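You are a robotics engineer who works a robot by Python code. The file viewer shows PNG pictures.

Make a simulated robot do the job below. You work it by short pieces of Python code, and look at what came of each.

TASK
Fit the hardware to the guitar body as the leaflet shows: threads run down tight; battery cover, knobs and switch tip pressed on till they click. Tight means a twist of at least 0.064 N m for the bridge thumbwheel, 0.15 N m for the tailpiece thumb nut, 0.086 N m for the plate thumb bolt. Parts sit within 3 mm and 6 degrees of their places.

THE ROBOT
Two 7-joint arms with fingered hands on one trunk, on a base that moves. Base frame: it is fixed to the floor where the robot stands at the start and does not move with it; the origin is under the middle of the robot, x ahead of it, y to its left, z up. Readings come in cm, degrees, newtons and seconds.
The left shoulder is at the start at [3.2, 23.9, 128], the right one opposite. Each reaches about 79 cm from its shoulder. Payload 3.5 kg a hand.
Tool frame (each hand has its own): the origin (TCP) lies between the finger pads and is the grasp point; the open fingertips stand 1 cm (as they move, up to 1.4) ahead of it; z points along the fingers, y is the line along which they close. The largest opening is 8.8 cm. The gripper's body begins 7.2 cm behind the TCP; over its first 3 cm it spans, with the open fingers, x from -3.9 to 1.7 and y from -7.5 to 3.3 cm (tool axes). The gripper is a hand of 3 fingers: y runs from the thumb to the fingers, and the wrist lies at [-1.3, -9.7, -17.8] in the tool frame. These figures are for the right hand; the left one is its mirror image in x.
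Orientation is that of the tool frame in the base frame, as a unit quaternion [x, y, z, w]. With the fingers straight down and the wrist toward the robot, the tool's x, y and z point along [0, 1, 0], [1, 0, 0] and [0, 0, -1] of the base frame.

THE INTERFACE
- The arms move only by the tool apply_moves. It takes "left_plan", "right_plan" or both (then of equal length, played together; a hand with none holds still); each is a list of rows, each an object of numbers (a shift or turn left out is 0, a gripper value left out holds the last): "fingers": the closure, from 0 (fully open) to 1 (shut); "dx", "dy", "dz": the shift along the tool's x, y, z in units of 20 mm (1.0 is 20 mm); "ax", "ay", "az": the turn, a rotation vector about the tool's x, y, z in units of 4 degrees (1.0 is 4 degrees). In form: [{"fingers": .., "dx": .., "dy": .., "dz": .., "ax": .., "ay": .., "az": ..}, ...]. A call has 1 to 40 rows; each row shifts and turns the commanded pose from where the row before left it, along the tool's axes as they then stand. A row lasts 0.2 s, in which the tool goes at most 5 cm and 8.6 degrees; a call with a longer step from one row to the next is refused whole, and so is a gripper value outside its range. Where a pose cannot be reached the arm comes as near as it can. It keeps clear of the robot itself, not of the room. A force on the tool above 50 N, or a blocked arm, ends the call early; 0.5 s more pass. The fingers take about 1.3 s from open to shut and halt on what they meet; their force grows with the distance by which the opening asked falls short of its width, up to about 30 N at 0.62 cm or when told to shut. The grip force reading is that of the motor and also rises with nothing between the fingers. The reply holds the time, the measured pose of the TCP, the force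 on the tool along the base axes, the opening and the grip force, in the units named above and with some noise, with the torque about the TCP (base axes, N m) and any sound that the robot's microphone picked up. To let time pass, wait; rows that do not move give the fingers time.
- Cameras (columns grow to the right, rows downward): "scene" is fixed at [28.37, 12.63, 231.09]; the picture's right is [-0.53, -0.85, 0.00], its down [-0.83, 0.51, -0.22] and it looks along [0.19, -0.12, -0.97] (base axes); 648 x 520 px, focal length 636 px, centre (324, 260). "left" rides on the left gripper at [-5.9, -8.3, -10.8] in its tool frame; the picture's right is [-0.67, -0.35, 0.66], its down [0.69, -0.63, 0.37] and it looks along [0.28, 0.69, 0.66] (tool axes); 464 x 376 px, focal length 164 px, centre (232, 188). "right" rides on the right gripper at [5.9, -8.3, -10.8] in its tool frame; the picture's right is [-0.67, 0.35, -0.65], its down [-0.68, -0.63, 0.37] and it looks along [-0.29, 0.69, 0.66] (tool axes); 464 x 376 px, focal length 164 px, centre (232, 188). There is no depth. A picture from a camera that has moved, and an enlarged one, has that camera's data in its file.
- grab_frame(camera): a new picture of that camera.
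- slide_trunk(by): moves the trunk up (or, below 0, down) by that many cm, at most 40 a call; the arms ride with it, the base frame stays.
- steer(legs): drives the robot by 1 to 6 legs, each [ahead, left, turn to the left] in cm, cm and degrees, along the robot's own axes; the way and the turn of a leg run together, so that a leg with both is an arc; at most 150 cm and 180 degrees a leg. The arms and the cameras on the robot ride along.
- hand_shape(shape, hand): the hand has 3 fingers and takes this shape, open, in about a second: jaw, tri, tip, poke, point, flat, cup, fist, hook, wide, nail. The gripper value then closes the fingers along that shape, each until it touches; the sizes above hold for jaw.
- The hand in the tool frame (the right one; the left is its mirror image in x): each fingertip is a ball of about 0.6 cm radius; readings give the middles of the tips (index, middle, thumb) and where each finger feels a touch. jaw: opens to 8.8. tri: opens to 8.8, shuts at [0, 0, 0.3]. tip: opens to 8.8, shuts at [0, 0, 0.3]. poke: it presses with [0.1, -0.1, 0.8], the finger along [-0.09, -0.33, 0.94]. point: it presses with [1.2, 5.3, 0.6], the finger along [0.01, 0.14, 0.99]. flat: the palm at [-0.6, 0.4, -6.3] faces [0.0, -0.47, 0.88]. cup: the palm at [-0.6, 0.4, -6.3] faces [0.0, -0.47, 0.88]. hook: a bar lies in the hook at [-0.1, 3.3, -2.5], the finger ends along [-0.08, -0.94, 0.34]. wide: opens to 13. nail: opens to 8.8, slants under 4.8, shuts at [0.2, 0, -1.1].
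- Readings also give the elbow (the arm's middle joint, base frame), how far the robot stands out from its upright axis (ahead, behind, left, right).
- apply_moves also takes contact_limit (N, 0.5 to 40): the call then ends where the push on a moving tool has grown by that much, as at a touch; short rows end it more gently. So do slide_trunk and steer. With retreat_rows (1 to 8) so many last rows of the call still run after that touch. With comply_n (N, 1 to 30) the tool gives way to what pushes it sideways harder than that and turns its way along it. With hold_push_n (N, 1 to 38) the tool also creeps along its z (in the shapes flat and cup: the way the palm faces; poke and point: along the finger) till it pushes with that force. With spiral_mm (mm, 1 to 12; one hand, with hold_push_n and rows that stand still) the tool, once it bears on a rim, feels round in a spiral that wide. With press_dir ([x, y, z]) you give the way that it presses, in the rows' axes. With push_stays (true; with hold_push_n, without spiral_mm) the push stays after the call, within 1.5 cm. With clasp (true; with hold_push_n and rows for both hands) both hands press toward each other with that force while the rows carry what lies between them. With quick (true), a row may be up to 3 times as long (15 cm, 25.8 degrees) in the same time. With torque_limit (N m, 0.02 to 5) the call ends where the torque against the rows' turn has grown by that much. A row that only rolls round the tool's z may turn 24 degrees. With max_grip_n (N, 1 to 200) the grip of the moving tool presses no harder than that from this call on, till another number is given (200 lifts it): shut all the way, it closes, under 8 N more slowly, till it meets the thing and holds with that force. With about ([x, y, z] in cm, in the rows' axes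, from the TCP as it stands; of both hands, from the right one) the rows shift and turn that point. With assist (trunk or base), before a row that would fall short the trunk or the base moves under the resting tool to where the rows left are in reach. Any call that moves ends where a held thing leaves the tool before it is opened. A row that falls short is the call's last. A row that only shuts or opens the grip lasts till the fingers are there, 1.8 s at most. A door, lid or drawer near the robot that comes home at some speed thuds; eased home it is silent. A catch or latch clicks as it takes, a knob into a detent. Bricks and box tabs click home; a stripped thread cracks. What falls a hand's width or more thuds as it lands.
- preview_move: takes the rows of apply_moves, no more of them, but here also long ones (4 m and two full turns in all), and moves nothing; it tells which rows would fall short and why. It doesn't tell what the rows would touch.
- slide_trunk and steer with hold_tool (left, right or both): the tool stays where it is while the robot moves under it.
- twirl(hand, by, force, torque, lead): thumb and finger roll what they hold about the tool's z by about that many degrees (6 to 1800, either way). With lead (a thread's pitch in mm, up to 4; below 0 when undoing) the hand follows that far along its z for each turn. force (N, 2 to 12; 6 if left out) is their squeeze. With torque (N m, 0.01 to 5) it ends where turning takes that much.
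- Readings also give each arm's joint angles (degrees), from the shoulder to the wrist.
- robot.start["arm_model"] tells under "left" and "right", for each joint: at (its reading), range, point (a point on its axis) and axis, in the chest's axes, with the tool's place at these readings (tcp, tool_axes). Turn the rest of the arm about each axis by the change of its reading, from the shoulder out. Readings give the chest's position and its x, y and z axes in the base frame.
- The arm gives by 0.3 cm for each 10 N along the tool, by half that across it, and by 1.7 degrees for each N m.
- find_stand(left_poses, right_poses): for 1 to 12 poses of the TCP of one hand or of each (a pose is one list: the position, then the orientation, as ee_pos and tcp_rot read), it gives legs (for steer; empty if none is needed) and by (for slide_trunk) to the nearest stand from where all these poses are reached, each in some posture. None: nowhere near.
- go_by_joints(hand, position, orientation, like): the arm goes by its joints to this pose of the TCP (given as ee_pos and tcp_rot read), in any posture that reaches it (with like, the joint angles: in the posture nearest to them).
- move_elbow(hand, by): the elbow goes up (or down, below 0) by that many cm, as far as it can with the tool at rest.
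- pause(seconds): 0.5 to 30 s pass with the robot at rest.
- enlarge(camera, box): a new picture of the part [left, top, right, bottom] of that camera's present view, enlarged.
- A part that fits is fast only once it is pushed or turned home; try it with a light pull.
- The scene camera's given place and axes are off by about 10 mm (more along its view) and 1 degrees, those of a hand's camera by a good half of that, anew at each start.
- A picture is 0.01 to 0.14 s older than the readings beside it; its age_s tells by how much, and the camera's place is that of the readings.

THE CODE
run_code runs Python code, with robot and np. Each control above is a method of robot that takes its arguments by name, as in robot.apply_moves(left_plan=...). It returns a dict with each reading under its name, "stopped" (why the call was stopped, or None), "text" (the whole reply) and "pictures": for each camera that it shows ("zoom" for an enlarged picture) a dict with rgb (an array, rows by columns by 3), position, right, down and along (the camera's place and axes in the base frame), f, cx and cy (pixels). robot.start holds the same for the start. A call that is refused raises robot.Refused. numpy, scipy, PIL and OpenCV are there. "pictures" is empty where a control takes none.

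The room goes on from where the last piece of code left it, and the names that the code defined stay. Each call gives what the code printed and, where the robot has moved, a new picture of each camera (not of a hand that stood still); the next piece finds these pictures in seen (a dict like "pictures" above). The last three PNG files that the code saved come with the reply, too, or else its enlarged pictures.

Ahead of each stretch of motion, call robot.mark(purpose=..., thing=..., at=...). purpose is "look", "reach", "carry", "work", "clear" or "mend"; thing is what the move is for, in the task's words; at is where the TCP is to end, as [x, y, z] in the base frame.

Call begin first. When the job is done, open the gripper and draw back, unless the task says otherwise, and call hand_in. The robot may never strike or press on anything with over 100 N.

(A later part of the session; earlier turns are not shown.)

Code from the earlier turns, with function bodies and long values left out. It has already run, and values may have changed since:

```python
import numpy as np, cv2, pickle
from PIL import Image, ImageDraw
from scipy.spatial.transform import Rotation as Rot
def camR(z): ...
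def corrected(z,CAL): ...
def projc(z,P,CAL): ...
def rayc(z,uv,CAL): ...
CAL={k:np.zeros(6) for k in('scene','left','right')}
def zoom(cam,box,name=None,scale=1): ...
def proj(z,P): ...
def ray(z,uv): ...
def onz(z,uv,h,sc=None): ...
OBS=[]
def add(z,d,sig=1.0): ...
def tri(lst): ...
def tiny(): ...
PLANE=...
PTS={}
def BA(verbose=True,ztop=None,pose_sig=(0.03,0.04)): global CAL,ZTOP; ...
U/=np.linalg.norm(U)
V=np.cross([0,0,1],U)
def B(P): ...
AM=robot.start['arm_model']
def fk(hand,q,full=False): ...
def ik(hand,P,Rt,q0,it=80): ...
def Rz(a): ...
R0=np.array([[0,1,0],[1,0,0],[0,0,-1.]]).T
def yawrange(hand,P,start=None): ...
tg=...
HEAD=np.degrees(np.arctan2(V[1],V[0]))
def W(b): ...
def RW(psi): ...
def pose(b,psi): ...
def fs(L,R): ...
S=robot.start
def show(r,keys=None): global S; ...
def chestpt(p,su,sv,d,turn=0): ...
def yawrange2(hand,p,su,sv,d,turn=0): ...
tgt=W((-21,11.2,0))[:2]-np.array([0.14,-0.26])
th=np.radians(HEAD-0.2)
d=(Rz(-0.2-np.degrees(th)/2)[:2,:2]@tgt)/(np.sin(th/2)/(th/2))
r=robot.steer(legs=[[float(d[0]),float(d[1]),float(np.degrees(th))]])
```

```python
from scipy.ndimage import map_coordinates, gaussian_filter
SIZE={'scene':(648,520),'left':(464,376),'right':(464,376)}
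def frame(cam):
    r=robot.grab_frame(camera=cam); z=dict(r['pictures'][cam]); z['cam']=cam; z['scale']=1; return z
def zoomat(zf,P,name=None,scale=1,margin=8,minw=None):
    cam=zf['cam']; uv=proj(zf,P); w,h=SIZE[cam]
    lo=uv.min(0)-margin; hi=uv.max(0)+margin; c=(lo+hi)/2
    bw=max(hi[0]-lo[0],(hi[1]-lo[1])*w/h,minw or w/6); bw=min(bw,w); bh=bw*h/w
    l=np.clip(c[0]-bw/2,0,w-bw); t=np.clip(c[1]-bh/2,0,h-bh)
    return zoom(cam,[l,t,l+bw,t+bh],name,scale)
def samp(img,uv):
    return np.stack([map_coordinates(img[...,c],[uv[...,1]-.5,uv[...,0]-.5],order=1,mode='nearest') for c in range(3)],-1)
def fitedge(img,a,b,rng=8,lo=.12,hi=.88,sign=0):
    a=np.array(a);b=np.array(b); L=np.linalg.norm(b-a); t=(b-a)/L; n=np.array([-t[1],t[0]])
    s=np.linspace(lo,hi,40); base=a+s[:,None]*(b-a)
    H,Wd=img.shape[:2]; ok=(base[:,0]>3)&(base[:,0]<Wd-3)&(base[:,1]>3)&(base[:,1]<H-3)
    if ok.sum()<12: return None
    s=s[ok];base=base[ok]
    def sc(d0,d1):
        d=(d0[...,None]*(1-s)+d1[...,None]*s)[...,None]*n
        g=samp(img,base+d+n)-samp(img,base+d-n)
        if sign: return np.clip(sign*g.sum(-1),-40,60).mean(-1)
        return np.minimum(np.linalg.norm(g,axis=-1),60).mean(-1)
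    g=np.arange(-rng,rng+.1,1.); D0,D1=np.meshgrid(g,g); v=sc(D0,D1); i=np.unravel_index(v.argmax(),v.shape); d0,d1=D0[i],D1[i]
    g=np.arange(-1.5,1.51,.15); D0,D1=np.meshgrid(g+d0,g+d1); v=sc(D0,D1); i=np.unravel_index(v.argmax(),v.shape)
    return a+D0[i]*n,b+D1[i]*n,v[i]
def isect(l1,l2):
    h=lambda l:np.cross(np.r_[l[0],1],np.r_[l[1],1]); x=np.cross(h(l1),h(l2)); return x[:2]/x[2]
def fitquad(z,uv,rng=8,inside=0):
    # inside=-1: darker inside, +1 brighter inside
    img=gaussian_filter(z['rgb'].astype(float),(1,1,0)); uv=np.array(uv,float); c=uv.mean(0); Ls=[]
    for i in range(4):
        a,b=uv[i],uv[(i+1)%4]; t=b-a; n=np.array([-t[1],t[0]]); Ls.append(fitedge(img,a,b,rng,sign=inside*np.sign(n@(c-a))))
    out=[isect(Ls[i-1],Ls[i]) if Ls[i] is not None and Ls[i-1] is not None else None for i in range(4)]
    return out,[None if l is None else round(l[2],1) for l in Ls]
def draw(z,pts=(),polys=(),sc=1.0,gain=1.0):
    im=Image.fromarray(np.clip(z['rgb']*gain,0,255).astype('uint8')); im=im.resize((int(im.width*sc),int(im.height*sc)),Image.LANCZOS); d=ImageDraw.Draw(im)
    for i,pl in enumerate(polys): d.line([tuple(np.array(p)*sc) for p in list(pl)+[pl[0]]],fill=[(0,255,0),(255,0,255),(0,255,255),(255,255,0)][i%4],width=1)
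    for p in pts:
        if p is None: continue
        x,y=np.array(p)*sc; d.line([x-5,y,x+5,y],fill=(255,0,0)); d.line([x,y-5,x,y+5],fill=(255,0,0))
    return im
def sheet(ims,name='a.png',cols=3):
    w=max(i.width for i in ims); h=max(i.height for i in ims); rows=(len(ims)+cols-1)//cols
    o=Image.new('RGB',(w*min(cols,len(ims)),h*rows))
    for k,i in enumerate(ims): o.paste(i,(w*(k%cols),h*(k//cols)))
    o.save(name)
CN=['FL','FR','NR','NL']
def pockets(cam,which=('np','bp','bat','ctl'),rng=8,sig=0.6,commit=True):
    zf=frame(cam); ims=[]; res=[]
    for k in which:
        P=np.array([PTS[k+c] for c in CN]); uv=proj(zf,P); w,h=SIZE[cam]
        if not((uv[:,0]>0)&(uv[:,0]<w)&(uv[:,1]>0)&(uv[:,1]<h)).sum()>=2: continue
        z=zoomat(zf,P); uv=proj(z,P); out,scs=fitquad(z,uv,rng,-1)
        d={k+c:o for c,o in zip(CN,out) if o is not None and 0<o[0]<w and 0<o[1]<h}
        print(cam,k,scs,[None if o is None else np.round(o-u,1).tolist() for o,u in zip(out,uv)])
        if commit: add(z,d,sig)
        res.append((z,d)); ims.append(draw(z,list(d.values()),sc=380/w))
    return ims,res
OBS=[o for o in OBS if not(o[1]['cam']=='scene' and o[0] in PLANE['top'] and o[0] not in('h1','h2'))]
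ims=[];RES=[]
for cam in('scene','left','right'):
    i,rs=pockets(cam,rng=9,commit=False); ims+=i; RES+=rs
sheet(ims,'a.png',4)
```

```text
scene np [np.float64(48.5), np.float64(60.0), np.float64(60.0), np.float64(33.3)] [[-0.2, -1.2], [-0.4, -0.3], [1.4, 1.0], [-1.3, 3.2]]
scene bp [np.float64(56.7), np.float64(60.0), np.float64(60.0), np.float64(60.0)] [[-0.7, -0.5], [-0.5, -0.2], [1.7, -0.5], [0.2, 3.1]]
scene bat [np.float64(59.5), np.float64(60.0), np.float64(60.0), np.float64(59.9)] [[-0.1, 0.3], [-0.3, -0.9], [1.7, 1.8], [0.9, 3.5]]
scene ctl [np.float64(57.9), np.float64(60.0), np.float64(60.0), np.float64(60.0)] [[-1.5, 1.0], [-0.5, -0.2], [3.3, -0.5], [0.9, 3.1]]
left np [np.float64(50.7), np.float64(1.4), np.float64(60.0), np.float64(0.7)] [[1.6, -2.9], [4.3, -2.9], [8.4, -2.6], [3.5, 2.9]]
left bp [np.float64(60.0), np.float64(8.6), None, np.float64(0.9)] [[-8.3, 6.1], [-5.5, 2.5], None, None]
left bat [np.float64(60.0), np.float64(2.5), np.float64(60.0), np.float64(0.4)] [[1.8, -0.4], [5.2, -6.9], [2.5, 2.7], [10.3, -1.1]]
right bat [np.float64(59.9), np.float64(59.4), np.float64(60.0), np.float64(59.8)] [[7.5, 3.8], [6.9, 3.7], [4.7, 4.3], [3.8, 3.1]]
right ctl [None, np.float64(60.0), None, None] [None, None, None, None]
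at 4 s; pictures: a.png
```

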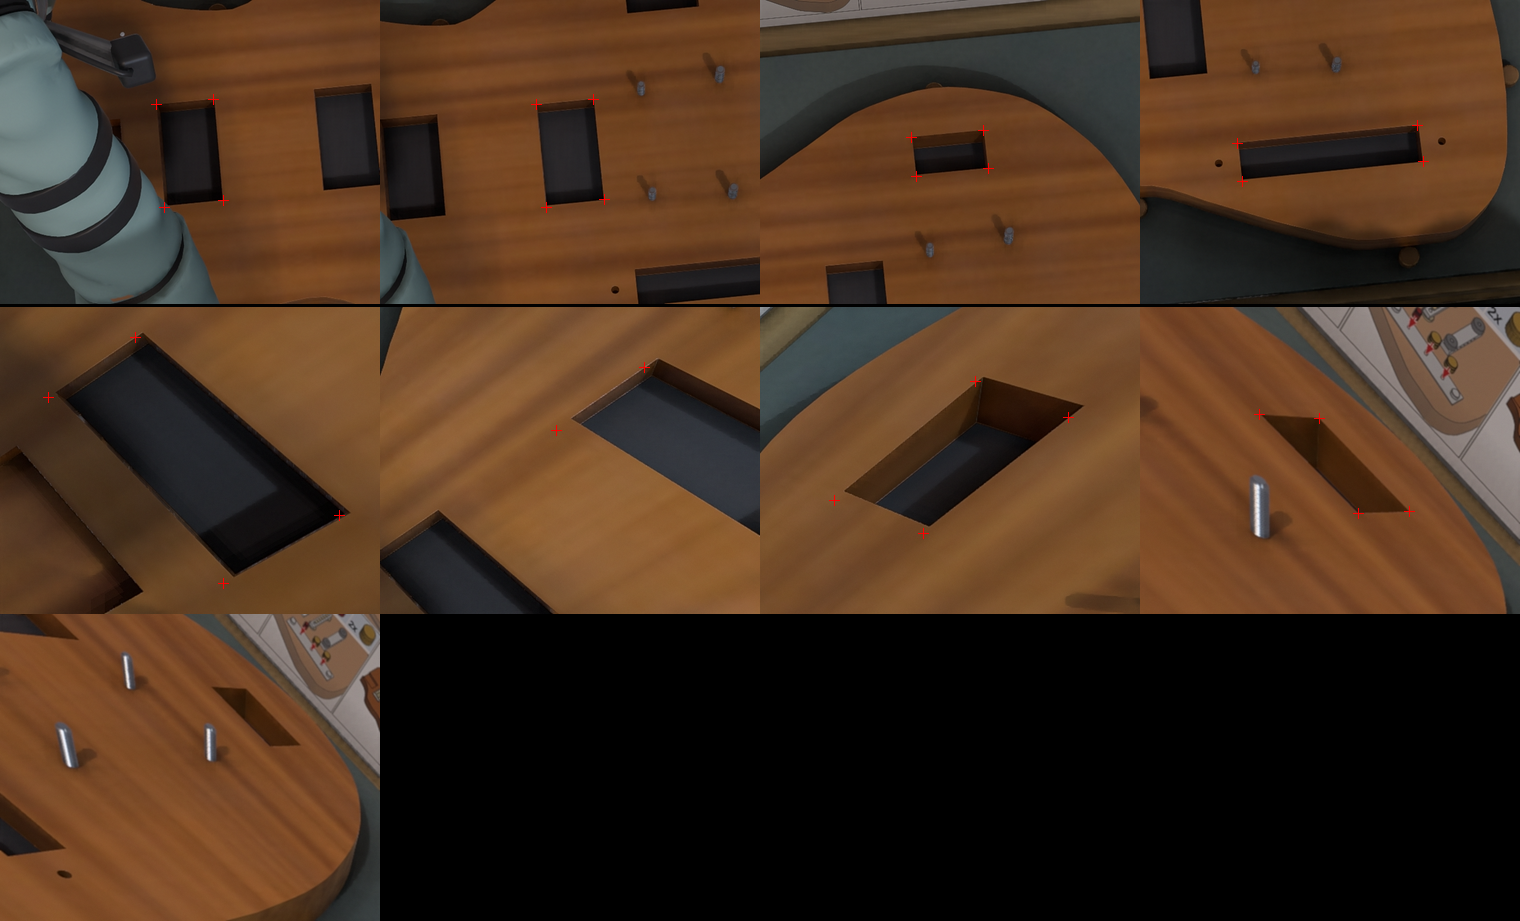

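```python
def edgescore(img,pts,n,sign):
    g=samp(img,pts+n)-samp(img,pts-n)
    v=np.maximum(sign*g.sum(-1),0) if sign else np.linalg.norm(g,axis=-1)
    return np.sqrt(v+2)
def fitedge(img,a,b,rng=3,lo=.12,hi=.88,sign=0):
    a=np.array(a);b=np.array(b); L=np.linalg.norm(b-a); t=(b-a)/L; n=np.array([-t[1],t[0]])
    s=np.linspace(lo,hi,50); base=a+s[:,None]*(b-a)
    H,Wd=img.shape[:2]; ok=(base[:,0]>3)&(base[:,0]<Wd-3)&(base[:,1]>3)&(base[:,1]<H-3)
    if ok.sum()<20: return None
    s=s[ok];base=base[ok]
    sc=lambda d0,d1: edgescore(img,base+(d0[...,None]*(1-s)+d1[...,None]*s)[...,None]*n,n,sign).mean(-1)
    g=np.arange(-rng,rng+.1,.5); D0,D1=np.meshgrid(g,g); v=sc(D0,D1); i=np.unravel_index(v.argmax(),v.shape); d0,d1=D0[i],D1[i]
    g=np.arange(-.6,.61,.1); D0,D1=np.meshgrid(g+d0,g+d1); v=sc(D0,D1); i=np.unravel_index(v.argmax(),v.shape)
    return a+D0[i]*n,b+D1[i]*n,v[i]
def fitquad(z,uv,rng=20,inside=0,erng=4):
    img=gaussian_filter(z['rgb'].astype(float),(1.2,1.2,0)); uv=np.array(uv,float); c=uv.mean(0); E=[]
    for i in range(4):
        a,b=uv[i],uv[(i+1)%4]; t=(b-a)/np.linalg.norm(b-a); n=np.array([-t[1],t[0]]); E.append((a,b,n,inside*np.sign(n@(c-a))))
    g=np.arange(-rng,rng+.1,1.); D=np.stack(np.meshgrid(g,g),-1); s=np.linspace(.1,.9,20)[:,None]
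    im2=gaussian_filter(img,(1.2,1.2,0))
    v=sum(edgescore(im2,D[:,:,None,:]+a+s*(b-a),n,sg).mean(-1) for a,b,n,sg in E); d=D[np.unravel_index(v.argmax(),v.shape)]
    Ls=[fitedge(img,a+d,b+d,erng,sign=sg) for a,b,n,sg in E]
    Ls=[l if l is not None and l[2]>3 else None for l in Ls]
    out=[isect(Ls[i-1],Ls[i]) if Ls[i] is not None and Ls[i-1] is not None else None for i in range(4)]
    return out,[None if l is None else round(float(l[2]),1) for l in Ls]
def draw(z,pts=(),polys=(),sc=1.0,gain=1.0):
    im=Image.fromarray(np.clip(z['rgb']*float(gain),0,255).astype('uint8')); im=im.resize((int(im.width*sc),int(im.height*sc)),Image.LANCZOS); d=ImageDraw.Draw(im)
    for i,pl in enumerate(polys): d.line([tuple(int(round(v-.5)) for v in np.array(p)*sc) for p in list(pl)+[pl[0]]],fill=[(0,255,0),(255,0,255),(0,255,255),(255,255,0)][i%4],width=1)
    for p in pts:
        if p is None: continue
        x,y=[int(round(v-.5)) for v in np.array(p)*sc]; d.line([x-4,y,x+4,y],fill=(0,255,0)); d.line([x,y-4,x,y+4],fill=(0,255,0))
    return im
ims=[];RES=[]
for cam in('scene','left','right'):
    i,rs=pockets(cam,rng=25 if cam!='scene' else 4,commit=False); ims+=i; RES+=rs
sheet(ims[:8],'a.png',4)
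zp=zoom('right',[0,0,100,110],'b.png',2); zq=zoom('right',[70,100,230,230],'c.png',2)
```

```text
scene np [6.7, 9.4, 9.4, 5.6] [[-0.3, -1.3], [0.4, -0.3], [0.1, 2.2], [-1.4, 1.5]]
scene bp [7.3, 9.7, 10.2, 8.7] [[0.3, -0.4], [0.3, -0.2], [0.4, 1.6], [-0.8, 1.3]]
scene bat [7.7, 8.4, 9.5, 8.6] [[0.1, 0.2], [0.7, -0.5], [0.3, 2.3], [0.5, 2.3]]
scene ctl [7.4, 9.5, 10.2, 9.5] [[-0.3, 1.0], [0.3, -0.1], [1.9, 1.2], [0.2, 1.3]]
left np [6.4, 8.9, 9.4, 6.5] [[13.6, -9.2], [13.1, -8.9], [20.0, -7.0], [14.3, -5.5]]
left bp [8.1, None, None, 8.9] [[10.1, -7.5], None, None, None]
left bat [7.9, 9.0, 9.9, 8.4] [[12.8, -10.7], [15.1, -12.8], [21.0, -10.9], [18.2, -9.2]]
right bat [7.8, 8.2, 8.2, 8.1] [[7.4, 3.9], [8.3, 4.9], [3.5, 3.2], [5.3, 3.5]]
right ctl [None, 9.2, None, None] [None, None, None, None]
at 4 s; pictures: a.png, b.png, c.png
```

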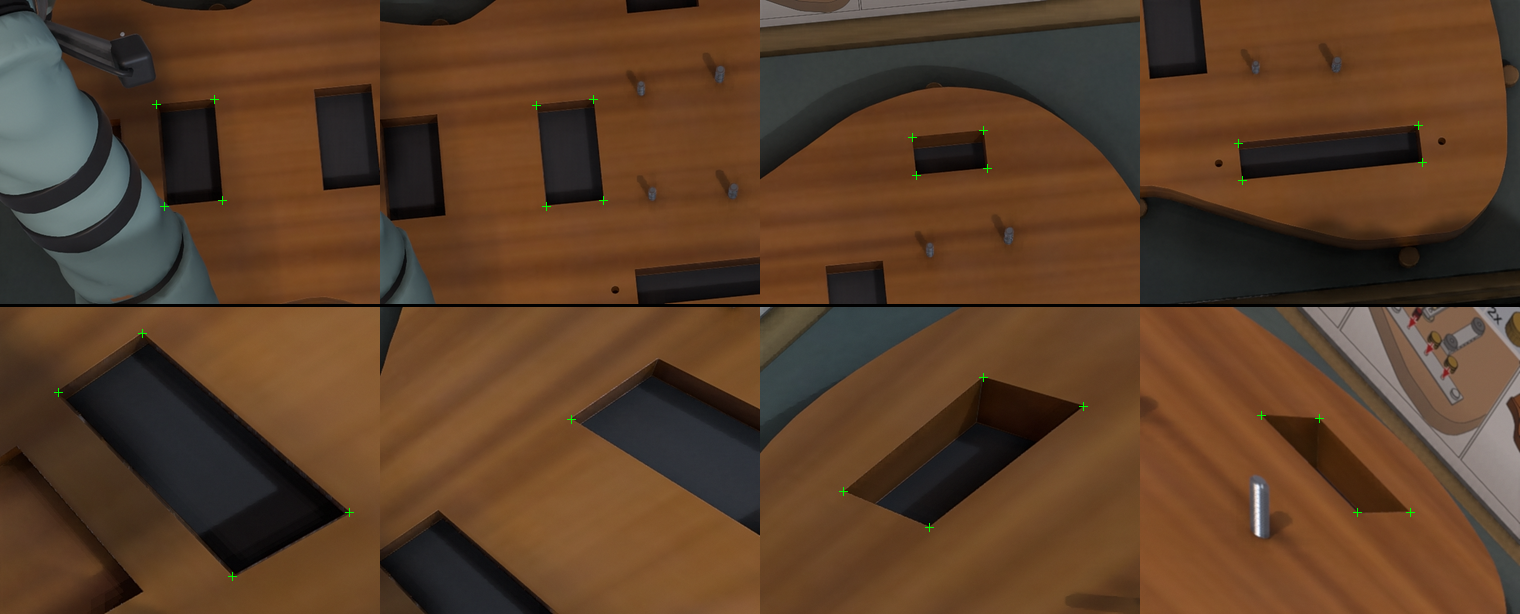

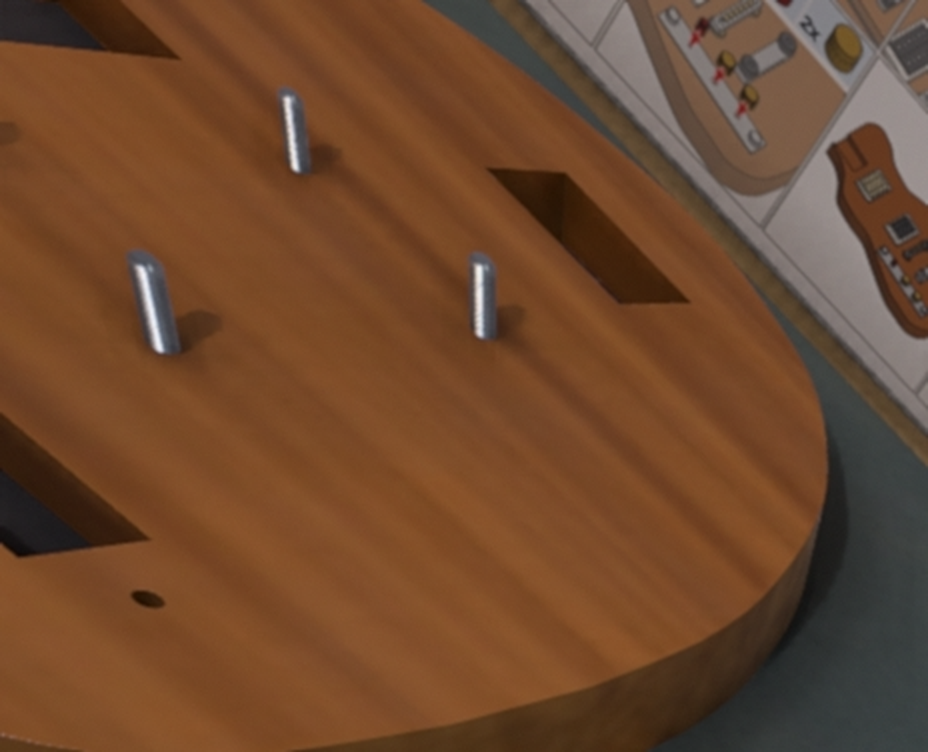

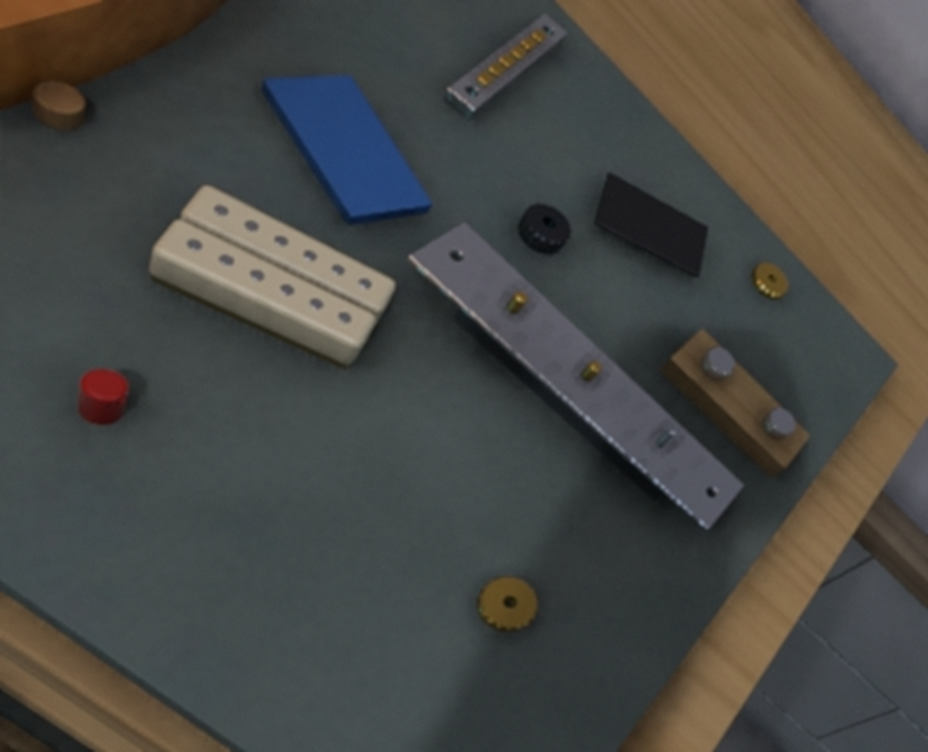

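```python
for z,d in RES: add(z,d,1.0)
add(zp,dict(bF=(289,94),tN=(143,258),tF=(481,259),h2=(148,599),ctlFR=(151,540),ctlNR=(17,557),bpFR=(181,59)))
add(zq,dict(w1=(510,602),w2=(771,278),nutR=(548,221),red=(104,384),ph1=(457,255),ph2=(712,491),bolt1=(719,360),bolt2=(781,421),brN=(471,90),brF=(547,30)))
sd=BA()
for n in ['bF','bN','tF','tN','h1','h2','w1','w2','bpFL','npFL','batFL']: print(n,B(PTS[n]),sd[n])
```

```text
scene [ 0.129  0.644 -0.155 -0.78  -0.047 -1.101] +- [0.72  0.801 0.987 0.302 0.267 0.312]
left [ 0.325  0.201 -0.256  0.207 -0.195  0.711] +- [0.376 0.357 0.398 0.266 0.318 0.273]
right [-0.09  -0.133 -0.74  -0.117 -0.408  0.388] +- [0.317 0.262 0.329 0.221 0.185 0.244]
ztop 85.43024428026634 0.5289412740985391 rms 0.4916587920974967 worst [('batNR', 'right', np.float64(2.0)), ('npFL', 'scene', np.float64(1.1)), ('batNL', 'right', np.float64(1.1)), ('batFR', 'right', np.float64(1.0)), ('batNR', 'right', np.float64(0.8))]
bF [-18.819  61.562  87.479] [0.261 0.252 0.52 ]
bN [-18.82   54.212  87.466] [0.236 0.26  0.521]
tF [-13.454  61.945  87.79 ] [0.233 0.219 0.519]
tN [-13.416  53.798  87.833] [0.283 0.264 0.551]
h1 [-21.961  48.199  85.43 ] [0.246 0.297 0.529]
h2 [-7.034 48.194 85.43 ] [0.171 0.2   0.529]
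w1 [22.067 49.312 81.721] [0.15  0.147 0.589]
w2 [20.114 74.678 81.739] [0.226 0.211 0.582]
bpFL [-25.946  61.448  85.43 ] [0.298 0.299 0.529]
npFL [-36.513  61.453  85.43 ] [0.361 0.374 0.529]
batFL [-19.205  70.033  85.43 ] [0.299 0.255 0.529]
at 4 s; pictures: none, as the robot has not moved
```

```python
from scipy.spatial.transform import Slerp
from scipy.interpolate import PchipInterpolator
def Bv(v): return np.array([np.dot(v,U),np.dot(v,V),v[2]])
def cur(h): return np.array(S[h+'_ee_pos'],float),Rot.from_quat(S[h+'_tcp_rot']).as_matrix()
def psi_of(R): y=R[:,1]; return (np.degrees(np.arctan2(y[1],y[0]))-HEAD+180)%360-180
def tilt_of(R): return Bv(R[:,2])[:2]*57.3
LOG=[]
def st(r,h=None):
    global S
    S=r; LOG.append(r['text'])
    known=('time_s','trunk travel','robot x','stands out','chest ','left_','right_')
    for hh in ([h] if h else ['left','right']):
        p,R=cur(hh)
        print(f"{hh[0].upper()} t={r['time_s']} b={np.round(B(p),2)} psi={psi_of(R):.1f} tilt={np.round(tilt_of(R),1)} F={np.round(Bv(np.array(r[hh+'_contact_force'])),1)} T={np.round(Bv(np.array(r[hh+'_wrist_torque'])),2)} w={r[hh+'_gripper_width']} gf={r[hh+'_finger_force']} tips={r[hh+'_fingertips']} q={[int(x) for x in r[hh+'_joint angles']]} elb={np.round(B(r[hh+'_elbow']))}")
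    std=('_ee_pos','_tcp_rot','_contact_force','_wrist_torque','_gripper_width','_finger_force','_shape','_fingertips','_joint angles','_elbow')
    for l in r['text'].split('\n'):
        k=l.split(':')[0]
        if k in('time_s','robot x, y, heading','stands out','chest position','chest axes') or k.startswith('trunk travel') or any(k==a+b for a in('left','right') for b in std): continue
        print('  >',l)
    if r['stopped']: print('  STOP',r['stopped'])
    return r
def rows_from(p,R,poses,fing=None):
    rows=[]
    for i,(p2,R2) in enumerate(poses):
        d=R.T@(p2-p)/2; a=np.degrees(Rot.from_matrix(R.T@R2).as_rotvec())/4
        row=dict(dx=float(d[0]),dy=float(d[1]),dz=float(d[2]),ax=float(a[0]),ay=float(a[1]),az=float(a[2]))
        if fing is not None and fing[i] is not None: row['fingers']=float(np.clip(fing[i],0,1))
        rows.append(row); p,R=p2,R2
    return rows
FING={'left':0.0,'right':0.0}
def clos(w): return 1-w/8.8
def path(h,wps,step=3.5,astep=7.5,rnd=3.0,n=None,start=None):
    # wps: list of (u,v,z,psi) in the bench frame, psi unwrapped; rounded corners, eased ends
    p,R=cur(h) if start is None else start; b=B(p); ps=psi_of(R)
    ps+=360*np.round((PSI[h]-ps)/360)
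    tl=Rot.from_matrix(R@RW(ps).T).as_rotvec()
    K=np.array([np.r_[b,ps]]+[np.array(w,float) for w in wps]); wgt=np.array([1,1,1,step/astep])
    seg=np.maximum(np.linalg.norm(np.diff(K*wgt,axis=0),axis=1),1e-6); pts=[K[0]]
    for i in range(1,len(K)-1):
        r=min(rnd,seg[i-1]*.5,seg[i]*.5); a=K[i]+(K[i-1]-K[i])*r/seg[i-1]; c=K[i]+(K[i+1]-K[i])*r/seg[i]
        for t in np.linspace(0,1,9): pts.append((1-t)**2*a+2*t*(1-t)*K[i]+t*t*c)
    pts=np.array(pts+[K[-1]]); dd=np.diff(pts*wgt,axis=0); ds=np.maximum(np.linalg.norm(dd[:,:3],axis=1),np.abs(dd[:,3])); s=np.r_[0,np.cumsum(ds+1e-9)]
    if n is None: n=int(np.ceil(s[-1]/step))+(2 if s[-1]>step*.7 else 0)
    n=max(n,1); w=np.ones(n)
    if n>=3: w[0]=.5; w[-1]=.3; w[-2]=min(w[-2],.7) if n>3 else 1
    ss=np.cumsum(w)/w.sum()*s[-1]; Q=np.array([np.interp(ss,s,pts[:,k]) for k in range(4)]).T
    return [(W(q[:3]),Rot.from_rotvec(tl*(1-f)).as_matrix()@RW(q[3])) for q,f in zip(Q,np.minimum(1,ss/s[-1]*1.5))],K[-1][3]
PSI={'left':0.0,'right':0.0}
def plan(h,wps,w=None,wspan=(0,.7),**kw):
    poses,ps=path(h,wps,**kw); n=len(poses); fing=None
    if w is not None:
        t=np.clip((np.arange(1,n+1)/n-wspan[0])/(wspan[1]-wspan[0]),0,1); f=clos(w); fing=[FING[h]+(f-FING[h])*x if x>0 else None for x in t]
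    return rows_from(*cur(h),poses,fing),ps
def go(h,wps,w=None,wspan=(0,.7),step=3.5,astep=7.5,rnd=3.0,n=None,check=True,still=0,**kw):
    rows,ps=plan(h,wps,w,wspan,step=step,astep=astep,rnd=rnd,n=n); rows+=[{'dx':0.0} for _ in range(still)]
    if check:
        pv=robot.preview_move(**{h+'_plan':rows[:40]})['text']
        if 'short' in pv and 'none' not in pv.lower().split('\n')[0] and not PVOK(pv): print('PREVIEW',pv); return None
    for i in range(0,len(rows),40): r=robot.apply_moves(**{h+'_plan':rows[i:i+40]},**kw)
    PSI[h]=ps
    if w is not None: FING[h]=clos(w)
    return st(r,h)
def mark(purpose,thing,b): robot.mark(purpose=purpose,thing=thing,at=[float(x) for x in W(b[:3])])
mark('reach','bridge thumbwheel',(22.07,49.3,86))
st(robot.slide_trunk(by=-6)); print(S['chest position'],S['chest axes'])
st(robot.hand_shape(shape='nail',hand='right'),'right')
rows,ps=plan('right',[(23,47,92,15),(22.07,49.31,86.5,20)],w=3.3)
print(len(rows)); print(robot.preview_move(right_plan=rows))
```

```text
L t=5.7 b=[-40.82  64.05 100.35] psi=0.2 tilt=[ 0.1 -2.1] F=[0.3 0.5 1.2] T=[-0.01 -0.05 -0.01] w=8.78 gf=0.1 tips=[[-0.44, 4.89, 0.14], [0.87, 4.97, 0.32], [-0.01, -4.96, 0.14]] q=[63, -15, 29, 114, 46, -164, 52] elb=[-33.  41.  95.]
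R t=5.7 b=[ 26.89  39.8  102.88] psi=0.3 tilt=[-0.1 -0.1] F=[0.7 0.3 0.1] T=[ 0.01 -0.    0.  ] w=8.76 gf=0.2 tips=[[0.41, 4.89, 0.22], [-0.94, 4.94, 0.16], [-0.02, -5.04, 0.15]] q=[-50, 67, 76, 130, 118, -85, 34] elb=[ 30.   3. 112.]
[20.83, 13.25, 112.41] [[0.8969, -0.4084, -0.1697], [0.4147, 0.91, 0.0016], [0.1538, -0.0718, 0.9855]]
R t=6.6 b=[ 26.94  39.91 102.71] psi=0.3 tilt=[-0.1 -0.2] F=[-0.4 -0.3  0.5] T=[ 0.   -0.01  0.02] w=8.83 gf=0.1 tips=[[0.14, 4.88, 0.18], [-0.82, -0.31, -3.53], [-0.02, -5.04, 0.15]] q=[-50, 67, 76, 130, 118, -84, 34] elb=[ 30.   3. 112.]
8
{'stopped': None, 'text': 'every row is in reach\nright fingertips at the last pose, as now bent (base frame): [[40.4, -40.8, 86.6], [35.1, -41.3, 90.3], [30.5, -40.1, 86.6]]', 'every row is in reach': '', 'right fingertips at the last pose, as now bent (base frame)': [[40.4, -40.8, 86.6], [35.1, -41.3, 90.3], [30.5, -40.1, 86.6]], 'pictures': {}}
at 7 s; pictures: scene, right, left
```

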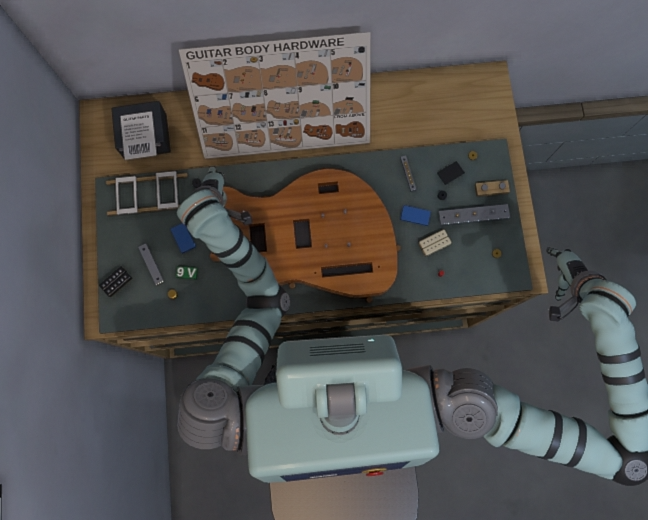

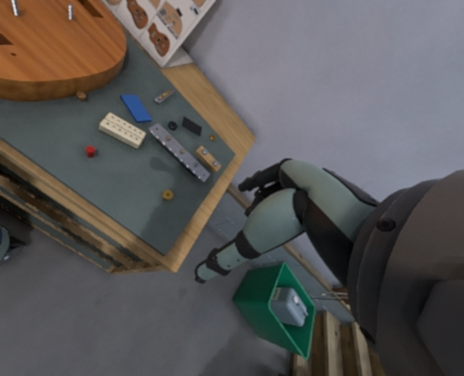

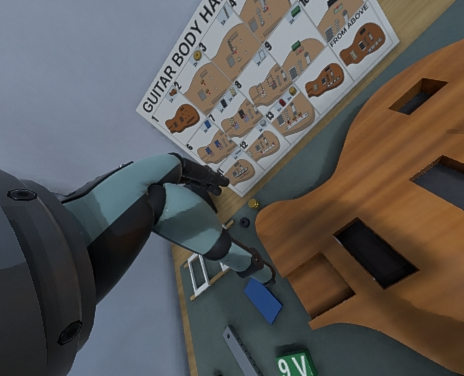

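```python
def PVOK(t): return t.startswith('every row is in reach')
def go(h,wps,w=None,wspan=(0,.7),step=3.5,astep=7.5,rnd=3.0,n=None,check=True,still=0,**kw):
    rows,ps=plan(h,wps,w,wspan,step=step,astep=astep,rnd=rnd,n=n); rows+=[{'dx':0.0} for _ in range(still)]
    if check:
        pv=robot.preview_move(**{h+'_plan':rows[:40]})['text']
        if not PVOK(pv): raise RuntimeError('PREVIEW '+pv)
    for i in range(0,len(rows),40): r=robot.apply_moves(**{h+'_plan':rows[i:i+40]},**kw)
    PSI[h]=ps
    if w is not None: FING[h]=clos(w)
    return st(r,h)
def T2W(h,t): p,R=cur(h); return p+np.atleast_2d(t)@R.T
def circ(c,r,n=40): a=np.linspace(0,2*np.pi,n,endpoint=False); return np.asarray(c)+r*np.c_[np.cos(a),np.sin(a),0*a]
def sphere_uv(z,c,r):
    p,R=corrected(z,CAL); d=(c-p)/np.linalg.norm(c-p); a=np.cross(d,[0.1,0.2,1]); a/=np.linalg.norm(a); b=np.cross(d,a); t=np.linspace(0,6.283,30)[:,None]
    return proj(z,c+r*(np.cos(t)*a+np.sin(t)*b))
go('right',[(23,47,92,15),(22.07,49.31,85.5,20)],w=3.3)
zf=frame('right'); tips=T2W('right',S['right_fingertips'])
z=zoomat(zf,np.r_[tips[[0,2]],[PTS['w1']]],margin=22); z['scale']=2
draw(z,list(proj(z,PTS['w1'])),[sphere_uv(z,t,.6) for t in tips[[0,2]]],sc=2,gain=1.4).save('a.png')
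```

```text
R t=9.5 b=[21.96 49.23 85.73] psi=20.2 tilt=[0.1 0.2] F=[0.5 0.2 0.4] T=[-0.04 -0.02 -0.01] w=3.2 gf=0.0 tips=[[0.05, 2.18, -1.13], [-0.76, -0.3, -4.01], [0.08, -2.27, -1.12]] q=[-20, 72, 21, 120, 92, -61, 12] elb=[ 32.  12. 105.]
  > right joints allow a turn about the tool's z of: [90.0, -250.0]
at 9 s; pictures: scene, right, a.png
```

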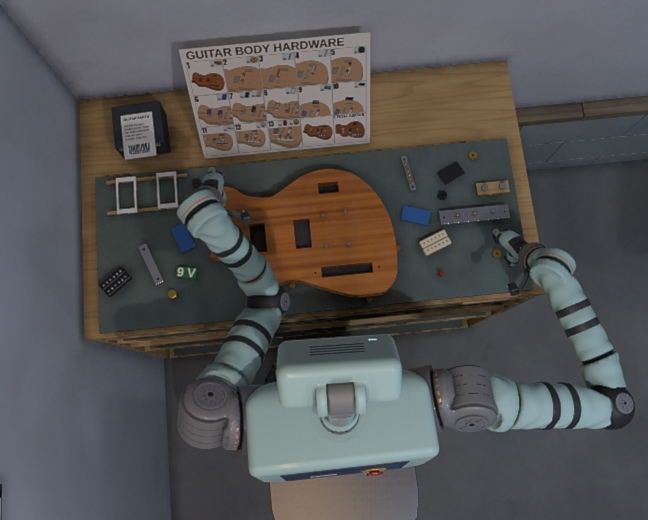

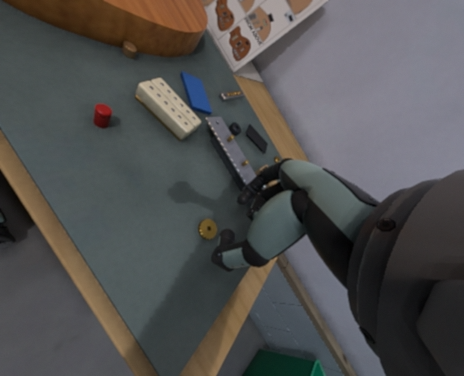

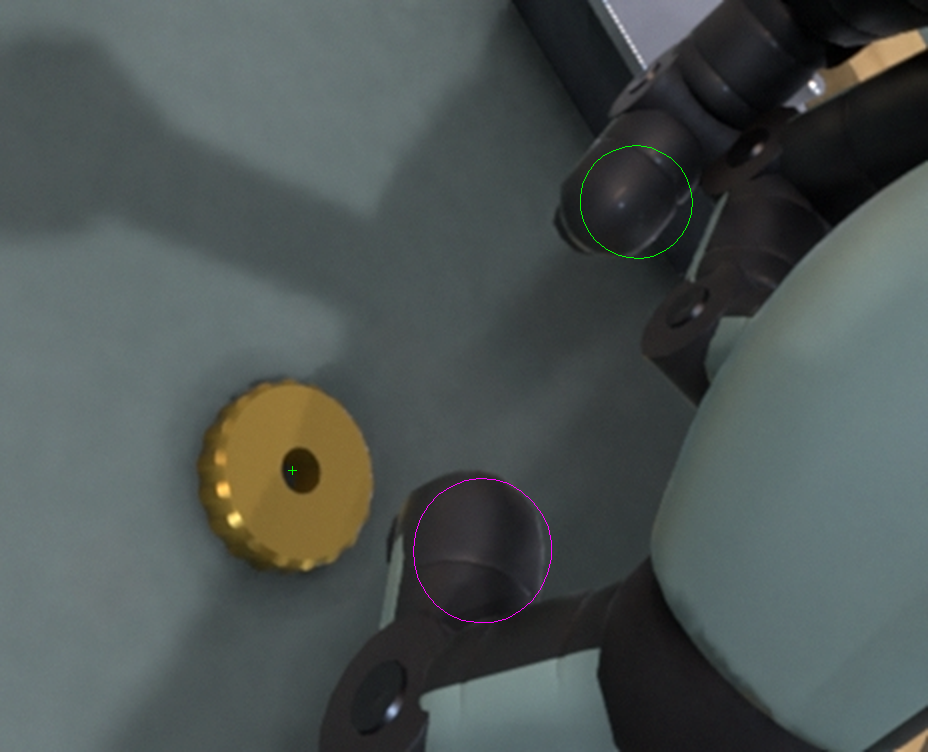

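```python
add(z,dict(w1=(301,470)))
zz=zoom('right',[80,60,260,150],'b.png',2.2)
for i in range(3):
    f=frame('right'); print(f['position'],f['along'],f.get('age_s'))
print(S['right_ee_pos'], T2W('right',[5.9,-8.3,-10.8]))
sd=BA(); print(B(PTS['w1']),sd['w1'])
c=PTS['w1']
draw(z,list(proj(z,c)),[proj(z,circ(c,1.1)),proj(z,circ(c-[0,0,.6],1.1)),proj(z,circ(c,.25))]+[sphere_uv(z,t,.6) for t in tips[[0,2]]],sc=2,gain=1.4).save('a.png')
```

```text
[ 27.74 -34.03  96.63] [ 0.67  -0.341 -0.659] 0.084
[ 27.74 -34.03  96.63] [ 0.67  -0.341 -0.659] 0.084
[ 27.74 -34.03  96.63] [ 0.67  -0.341 -0.659] 0.084
[35.5, -40.57, 85.73] [[ 27.673 -33.989  96.49 ]]
scene [ 0.242  0.541  0.118 -0.794 -0.06  -1.052] +- [0.695 0.768 0.753 0.298 0.249 0.302]
left [ 0.375  0.082 -0.29   0.24  -0.181  0.74 ] +- [0.343 0.28  0.392 0.262 0.316 0.267]
right [-0.12  -0.195 -0.735 -0.131 -0.357  0.434] +- [0.309 0.216 0.326 0.221 0.167 0.222]
ztop 85.55516256027353 0.4757202182947313 rms 0.492548716729132 worst [('batNR', 'right', np.float64(2.1)), ('npFL', 'scene', np.float64(1.1)), ('batNL', 'right', np.float64(1.1)), ('batFR', 'right', np.float64(1.0)), ('batNR', 'right', np.float64(0.8))]
[22.024 49.298 81.918] [0.148 0.128 0.467]
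at 9 s; pictures: b.png, a.png
```

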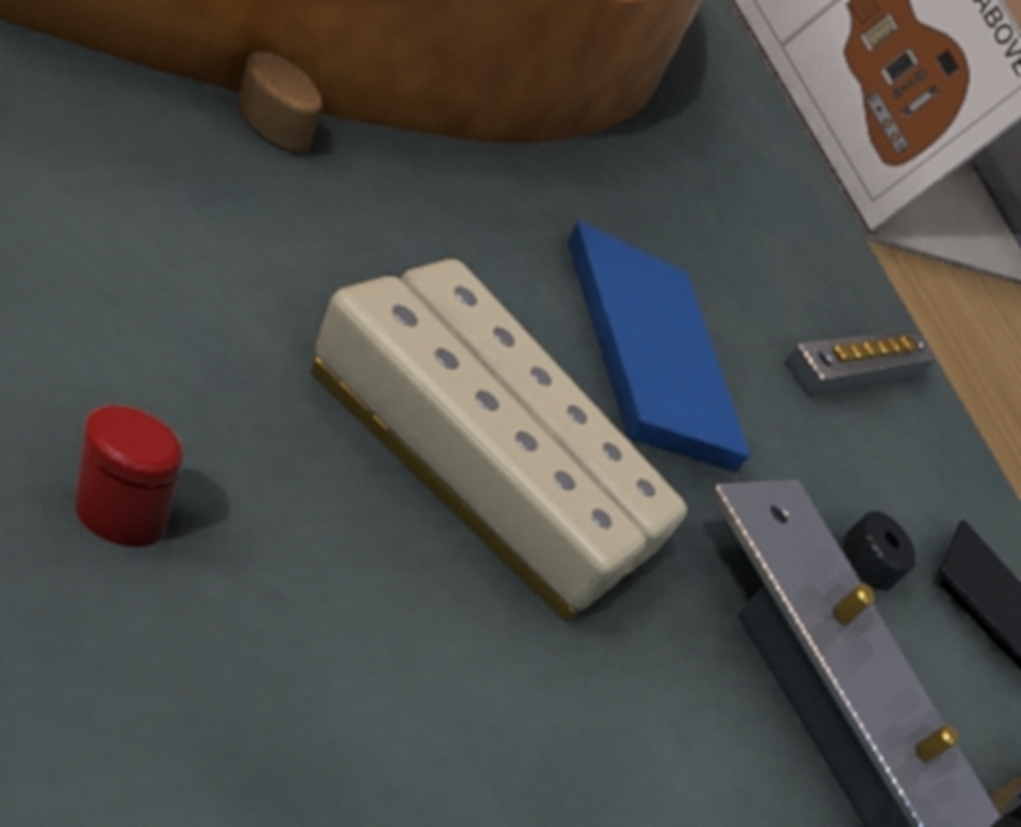

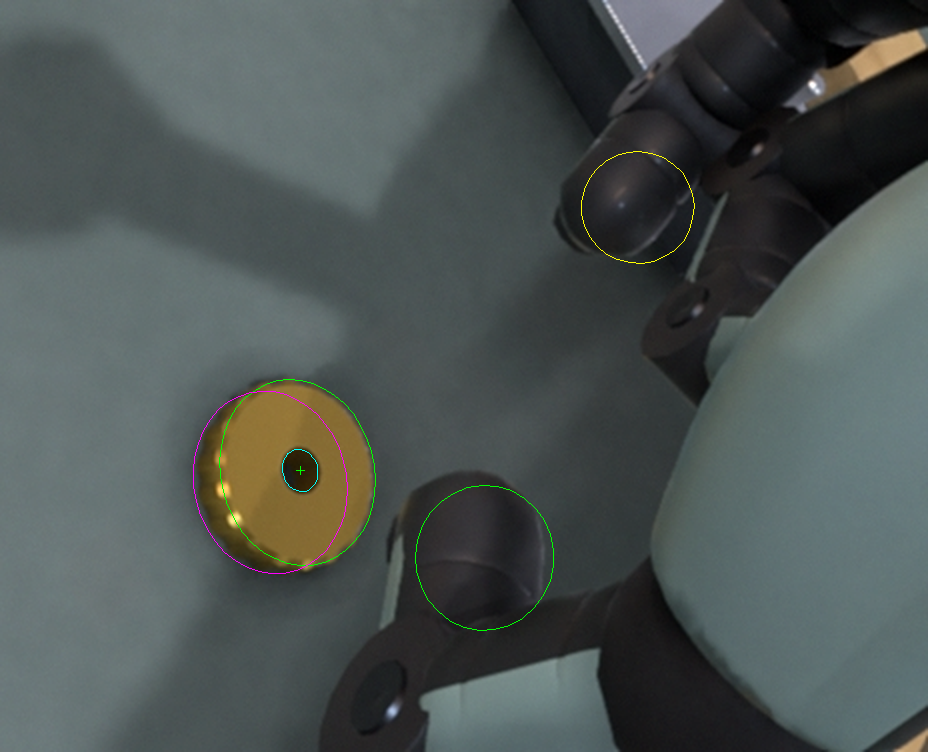

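```python
add(zz,dict(ph1=(780,513),brN=(826,357),nutR=(892,540),red=(133,442)),1.2)
MP={'left':[],'right':[]}
def rec(h,r=None):
    r=r or S; z=r['pictures'].get(h) or frame(h)
    p=np.array(r[h+'_ee_pos']);R=Rot.from_quat(r[h+'_tcp_rot']).as_matrix()
    MP[h].append((R.T@(np.array(z['position'])-p),R.T@camR(z))); return MP[h][-1][0]
print(rec('right'),rec('left',None),rec('right',robot.start),rec('left',robot.start),list(S['pictures']))
def midtip(h): t=np.array(S[h+'_fingertips']); return (t[0]+t[2])/2
def over(h,b,psi,off=None):
    off=midtip(h) if off is None else off
    o=Bv(RW(psi)@np.array([off[0],off[1],0])); return np.array([b[0]-o[0],b[1]-o[1]])
xy=over('right',B(PTS['w1']),20); print(xy)
mark('reach','bridge thumbwheel',(*xy,81))
go('right',[(*xy,81.9,20)],step=1.5); print(rec('right'))
st(robot.apply_moves(right_plan=[{'dx':0}]*4,hold_push_n=3),'right'); print(rec('right'))
def closeup(h,name='a.png',extra=(),polys=(),sc=2,gain=1.4,ctr=(0,0,0),minw=100):
    zf=frame(h); z=zoomat(zf,T2W(h,ctr),minw=minw); z['scale']=sc
    draw(z,[proj(z,e)[0] for e in extra],[proj(z,p) for p in polys],sc=sc,gain=gain).save(name); return z
z=closeup('right',extra=[PTS['w1']])
```

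```text
[  5.864  -8.229 -10.94 ] [ -5.999  -8.107 -10.693] [  5.787  -8.199 -11.097] [ -5.885  -8.265 -10.9  ] []
[22.07  49.363]
R t=11.0 b=[22.1  49.2  81.93] psi=20.0 tilt=[-0.1  0.3] F=[-0.3  0.5  0. ] T=[0.03 0.01 0.01] w=3.18 gf=0.1 tips=[[0.05, 2.18, -1.13], [-0.76, -0.3, -4.01], [0.08, -2.27, -1.12]] q=[-17, 67, 15, 117, 87, -59, 9] elb=[ 31.  12. 102.]
  > right joints allow a turn about the tool's z of: [90.0, -250.0]
[  5.838  -8.154 -10.795]
R t=12.1 b=[22.17 49.31 81.41] psi=20.2 tilt=[0.1 0.2] F=[0.4 0.5 0.3] T=[-0.04 -0.01 -0.04] w=3.18 gf=0.2 tips=[[0.05, 2.18, -1.13], [-0.76, -0.3, -4.01], [0.08, -2.27, -1.12]] q=[-17, 67, 14, 117, 87, -58, 9] elb=[ 31.  12. 102.]
  > left_mean force: [-0.02, -0.14, 0.17]
  > right_mean force: [0.11, -0.11, 0.34]
  > right joints allow a turn about the tool's z of: [90.0, -250.0]
[  6.067  -8.326 -11.051]
at 12 s; pictures: scene, right, a.png
```

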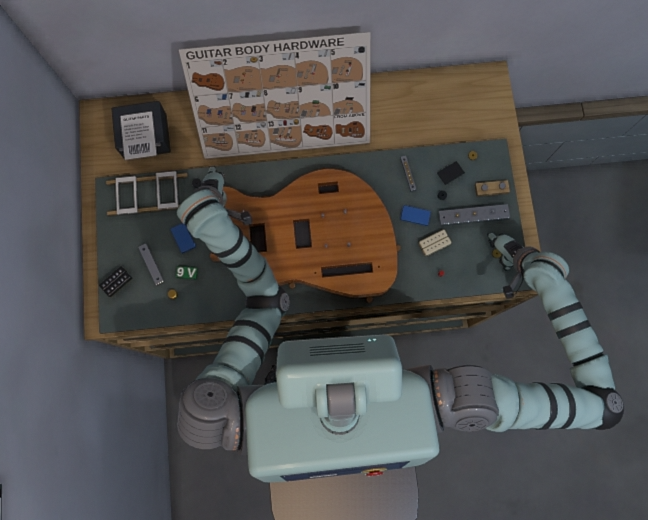

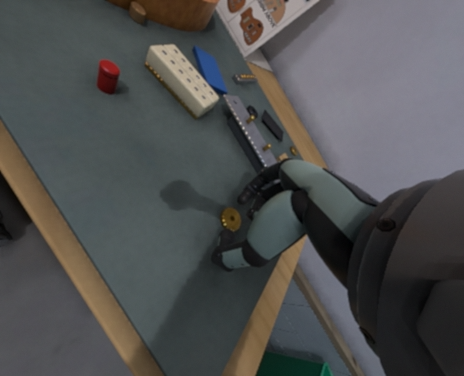

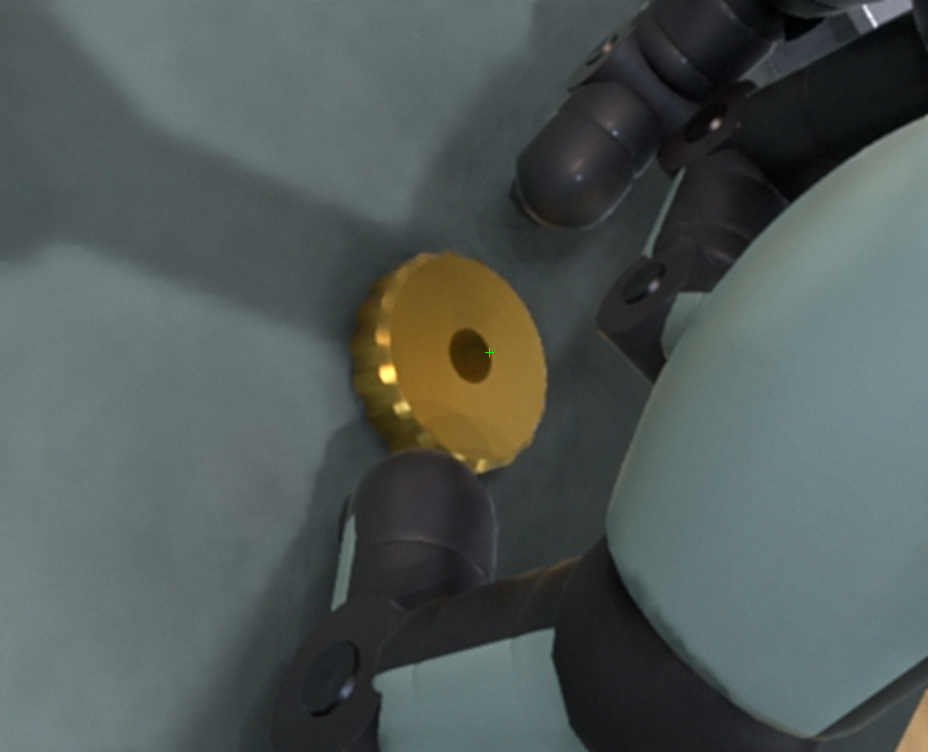

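```python
add(z,dict(w1=(470,355)))
print(frame('left')['position'],S['left_ee_pos'],frame('right')['position'])
st(robot.apply_moves(right_plan=[{'dx':0}]*6,hold_push_n=3),'right'); print(rec('right'))
print(frame('left')['position'],S['left_ee_pos'],frame('right')['position'])
z=closeup('right',extra=[PTS['w1']])
```

```text
[ 65.79   8.18 111.44] [75.22, 10.43, 100.39] [ 27.64 -34.04  92.42]
R t=13.5 b=[22.1  49.2  80.74] psi=20.2 tilt=[0.1 0.2] F=[ 0.9 -0.   0. ] T=[-0.02  0.06 -0.03] w=3.18 gf=0.0 tips=[[0.05, 2.18, -1.13], [-0.76, -0.3, -4.01], [0.08, -2.27, -1.12]] q=[-16, 66, 13, 116, 86, -58, 8] elb=[ 31.  12. 102.]
  > left_mean force: [0.04, 0.17, 0.04]
  > right_mean force: [-0.14, -0.42, 0.2]
  > right joints allow a turn about the tool's z of: [100.0, -250.0]
[  5.918  -8.183 -11.1  ]
[ 65.79   8.18 111.44] [75.22, 10.43, 100.39] [ 27.7  -34.09  91.8 ]
at 14 s; pictures: scene, right, a.png
```

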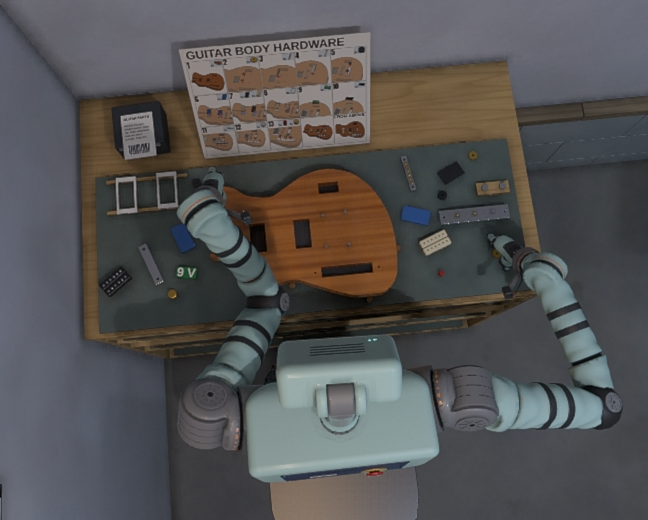

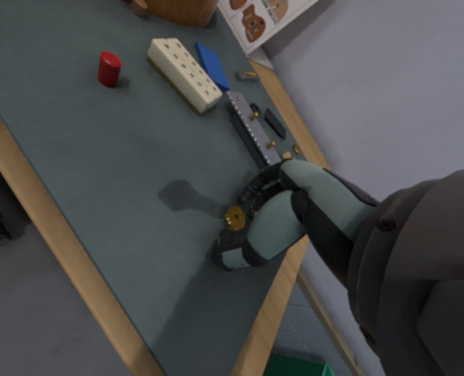

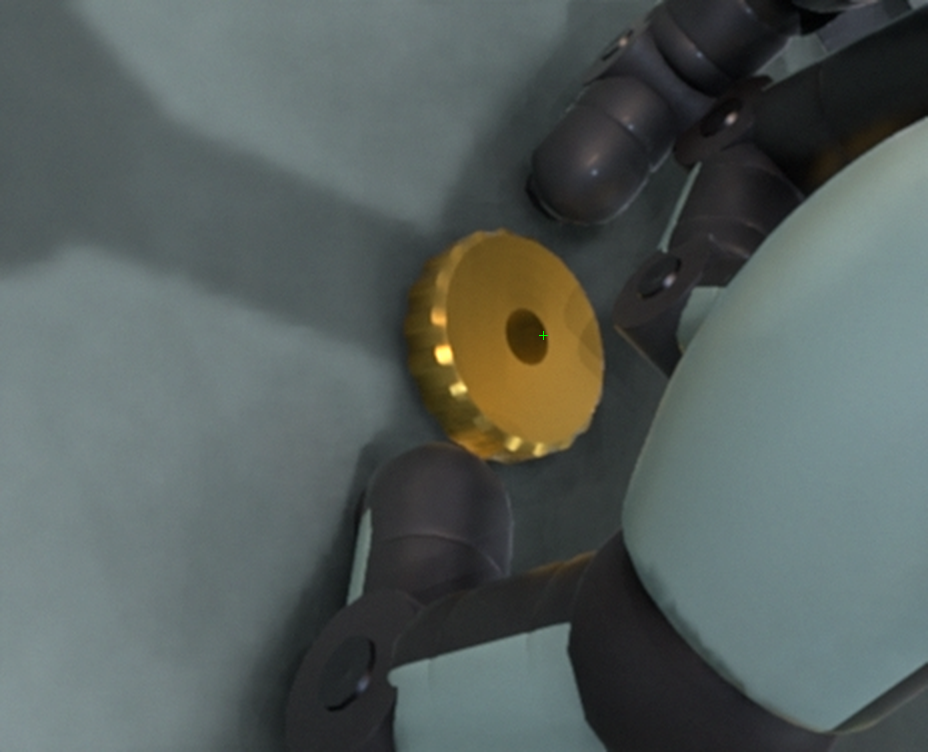

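```python
add(z,dict(w1=(527,336)))
st(robot.apply_moves(right_plan=[{'dx':0}]*6,hold_push_n=3),'right'); print(rec('right'))
print(frame('right')['position'])
z=closeup('right',extra=[PTS['w1']])
```

```text
R t=15.0 b=[21.98 49.29 80.76] psi=20.2 tilt=[-0.1  0.3] F=[-0.8 -0.9  3.9] T=[0.06 0.04 0.02] w=3.31 gf=0.1 tips=[[0.05, 2.18, -1.13], [-0.76, -0.3, -4.01], [0.08, -2.27, -1.12]] q=[-16, 66, 13, 116, 86, -58, 8] elb=[ 31.  12. 101.]
  > left_mean force: [0.18, 0.24, 0.13]
  > right_mean force: [0.29, 0.4, 2.43]
  > right_touch: [[0.42, 1.93, -0.45], -, [-0.08, -1.98, -0.52]]
  > right joints allow a turn about the tool's z of: [100.0, -250.0]
[  5.8    -8.153 -10.815]
[ 27.82 -34.17  91.53]
at 15 s; pictures: scene, a.png
```

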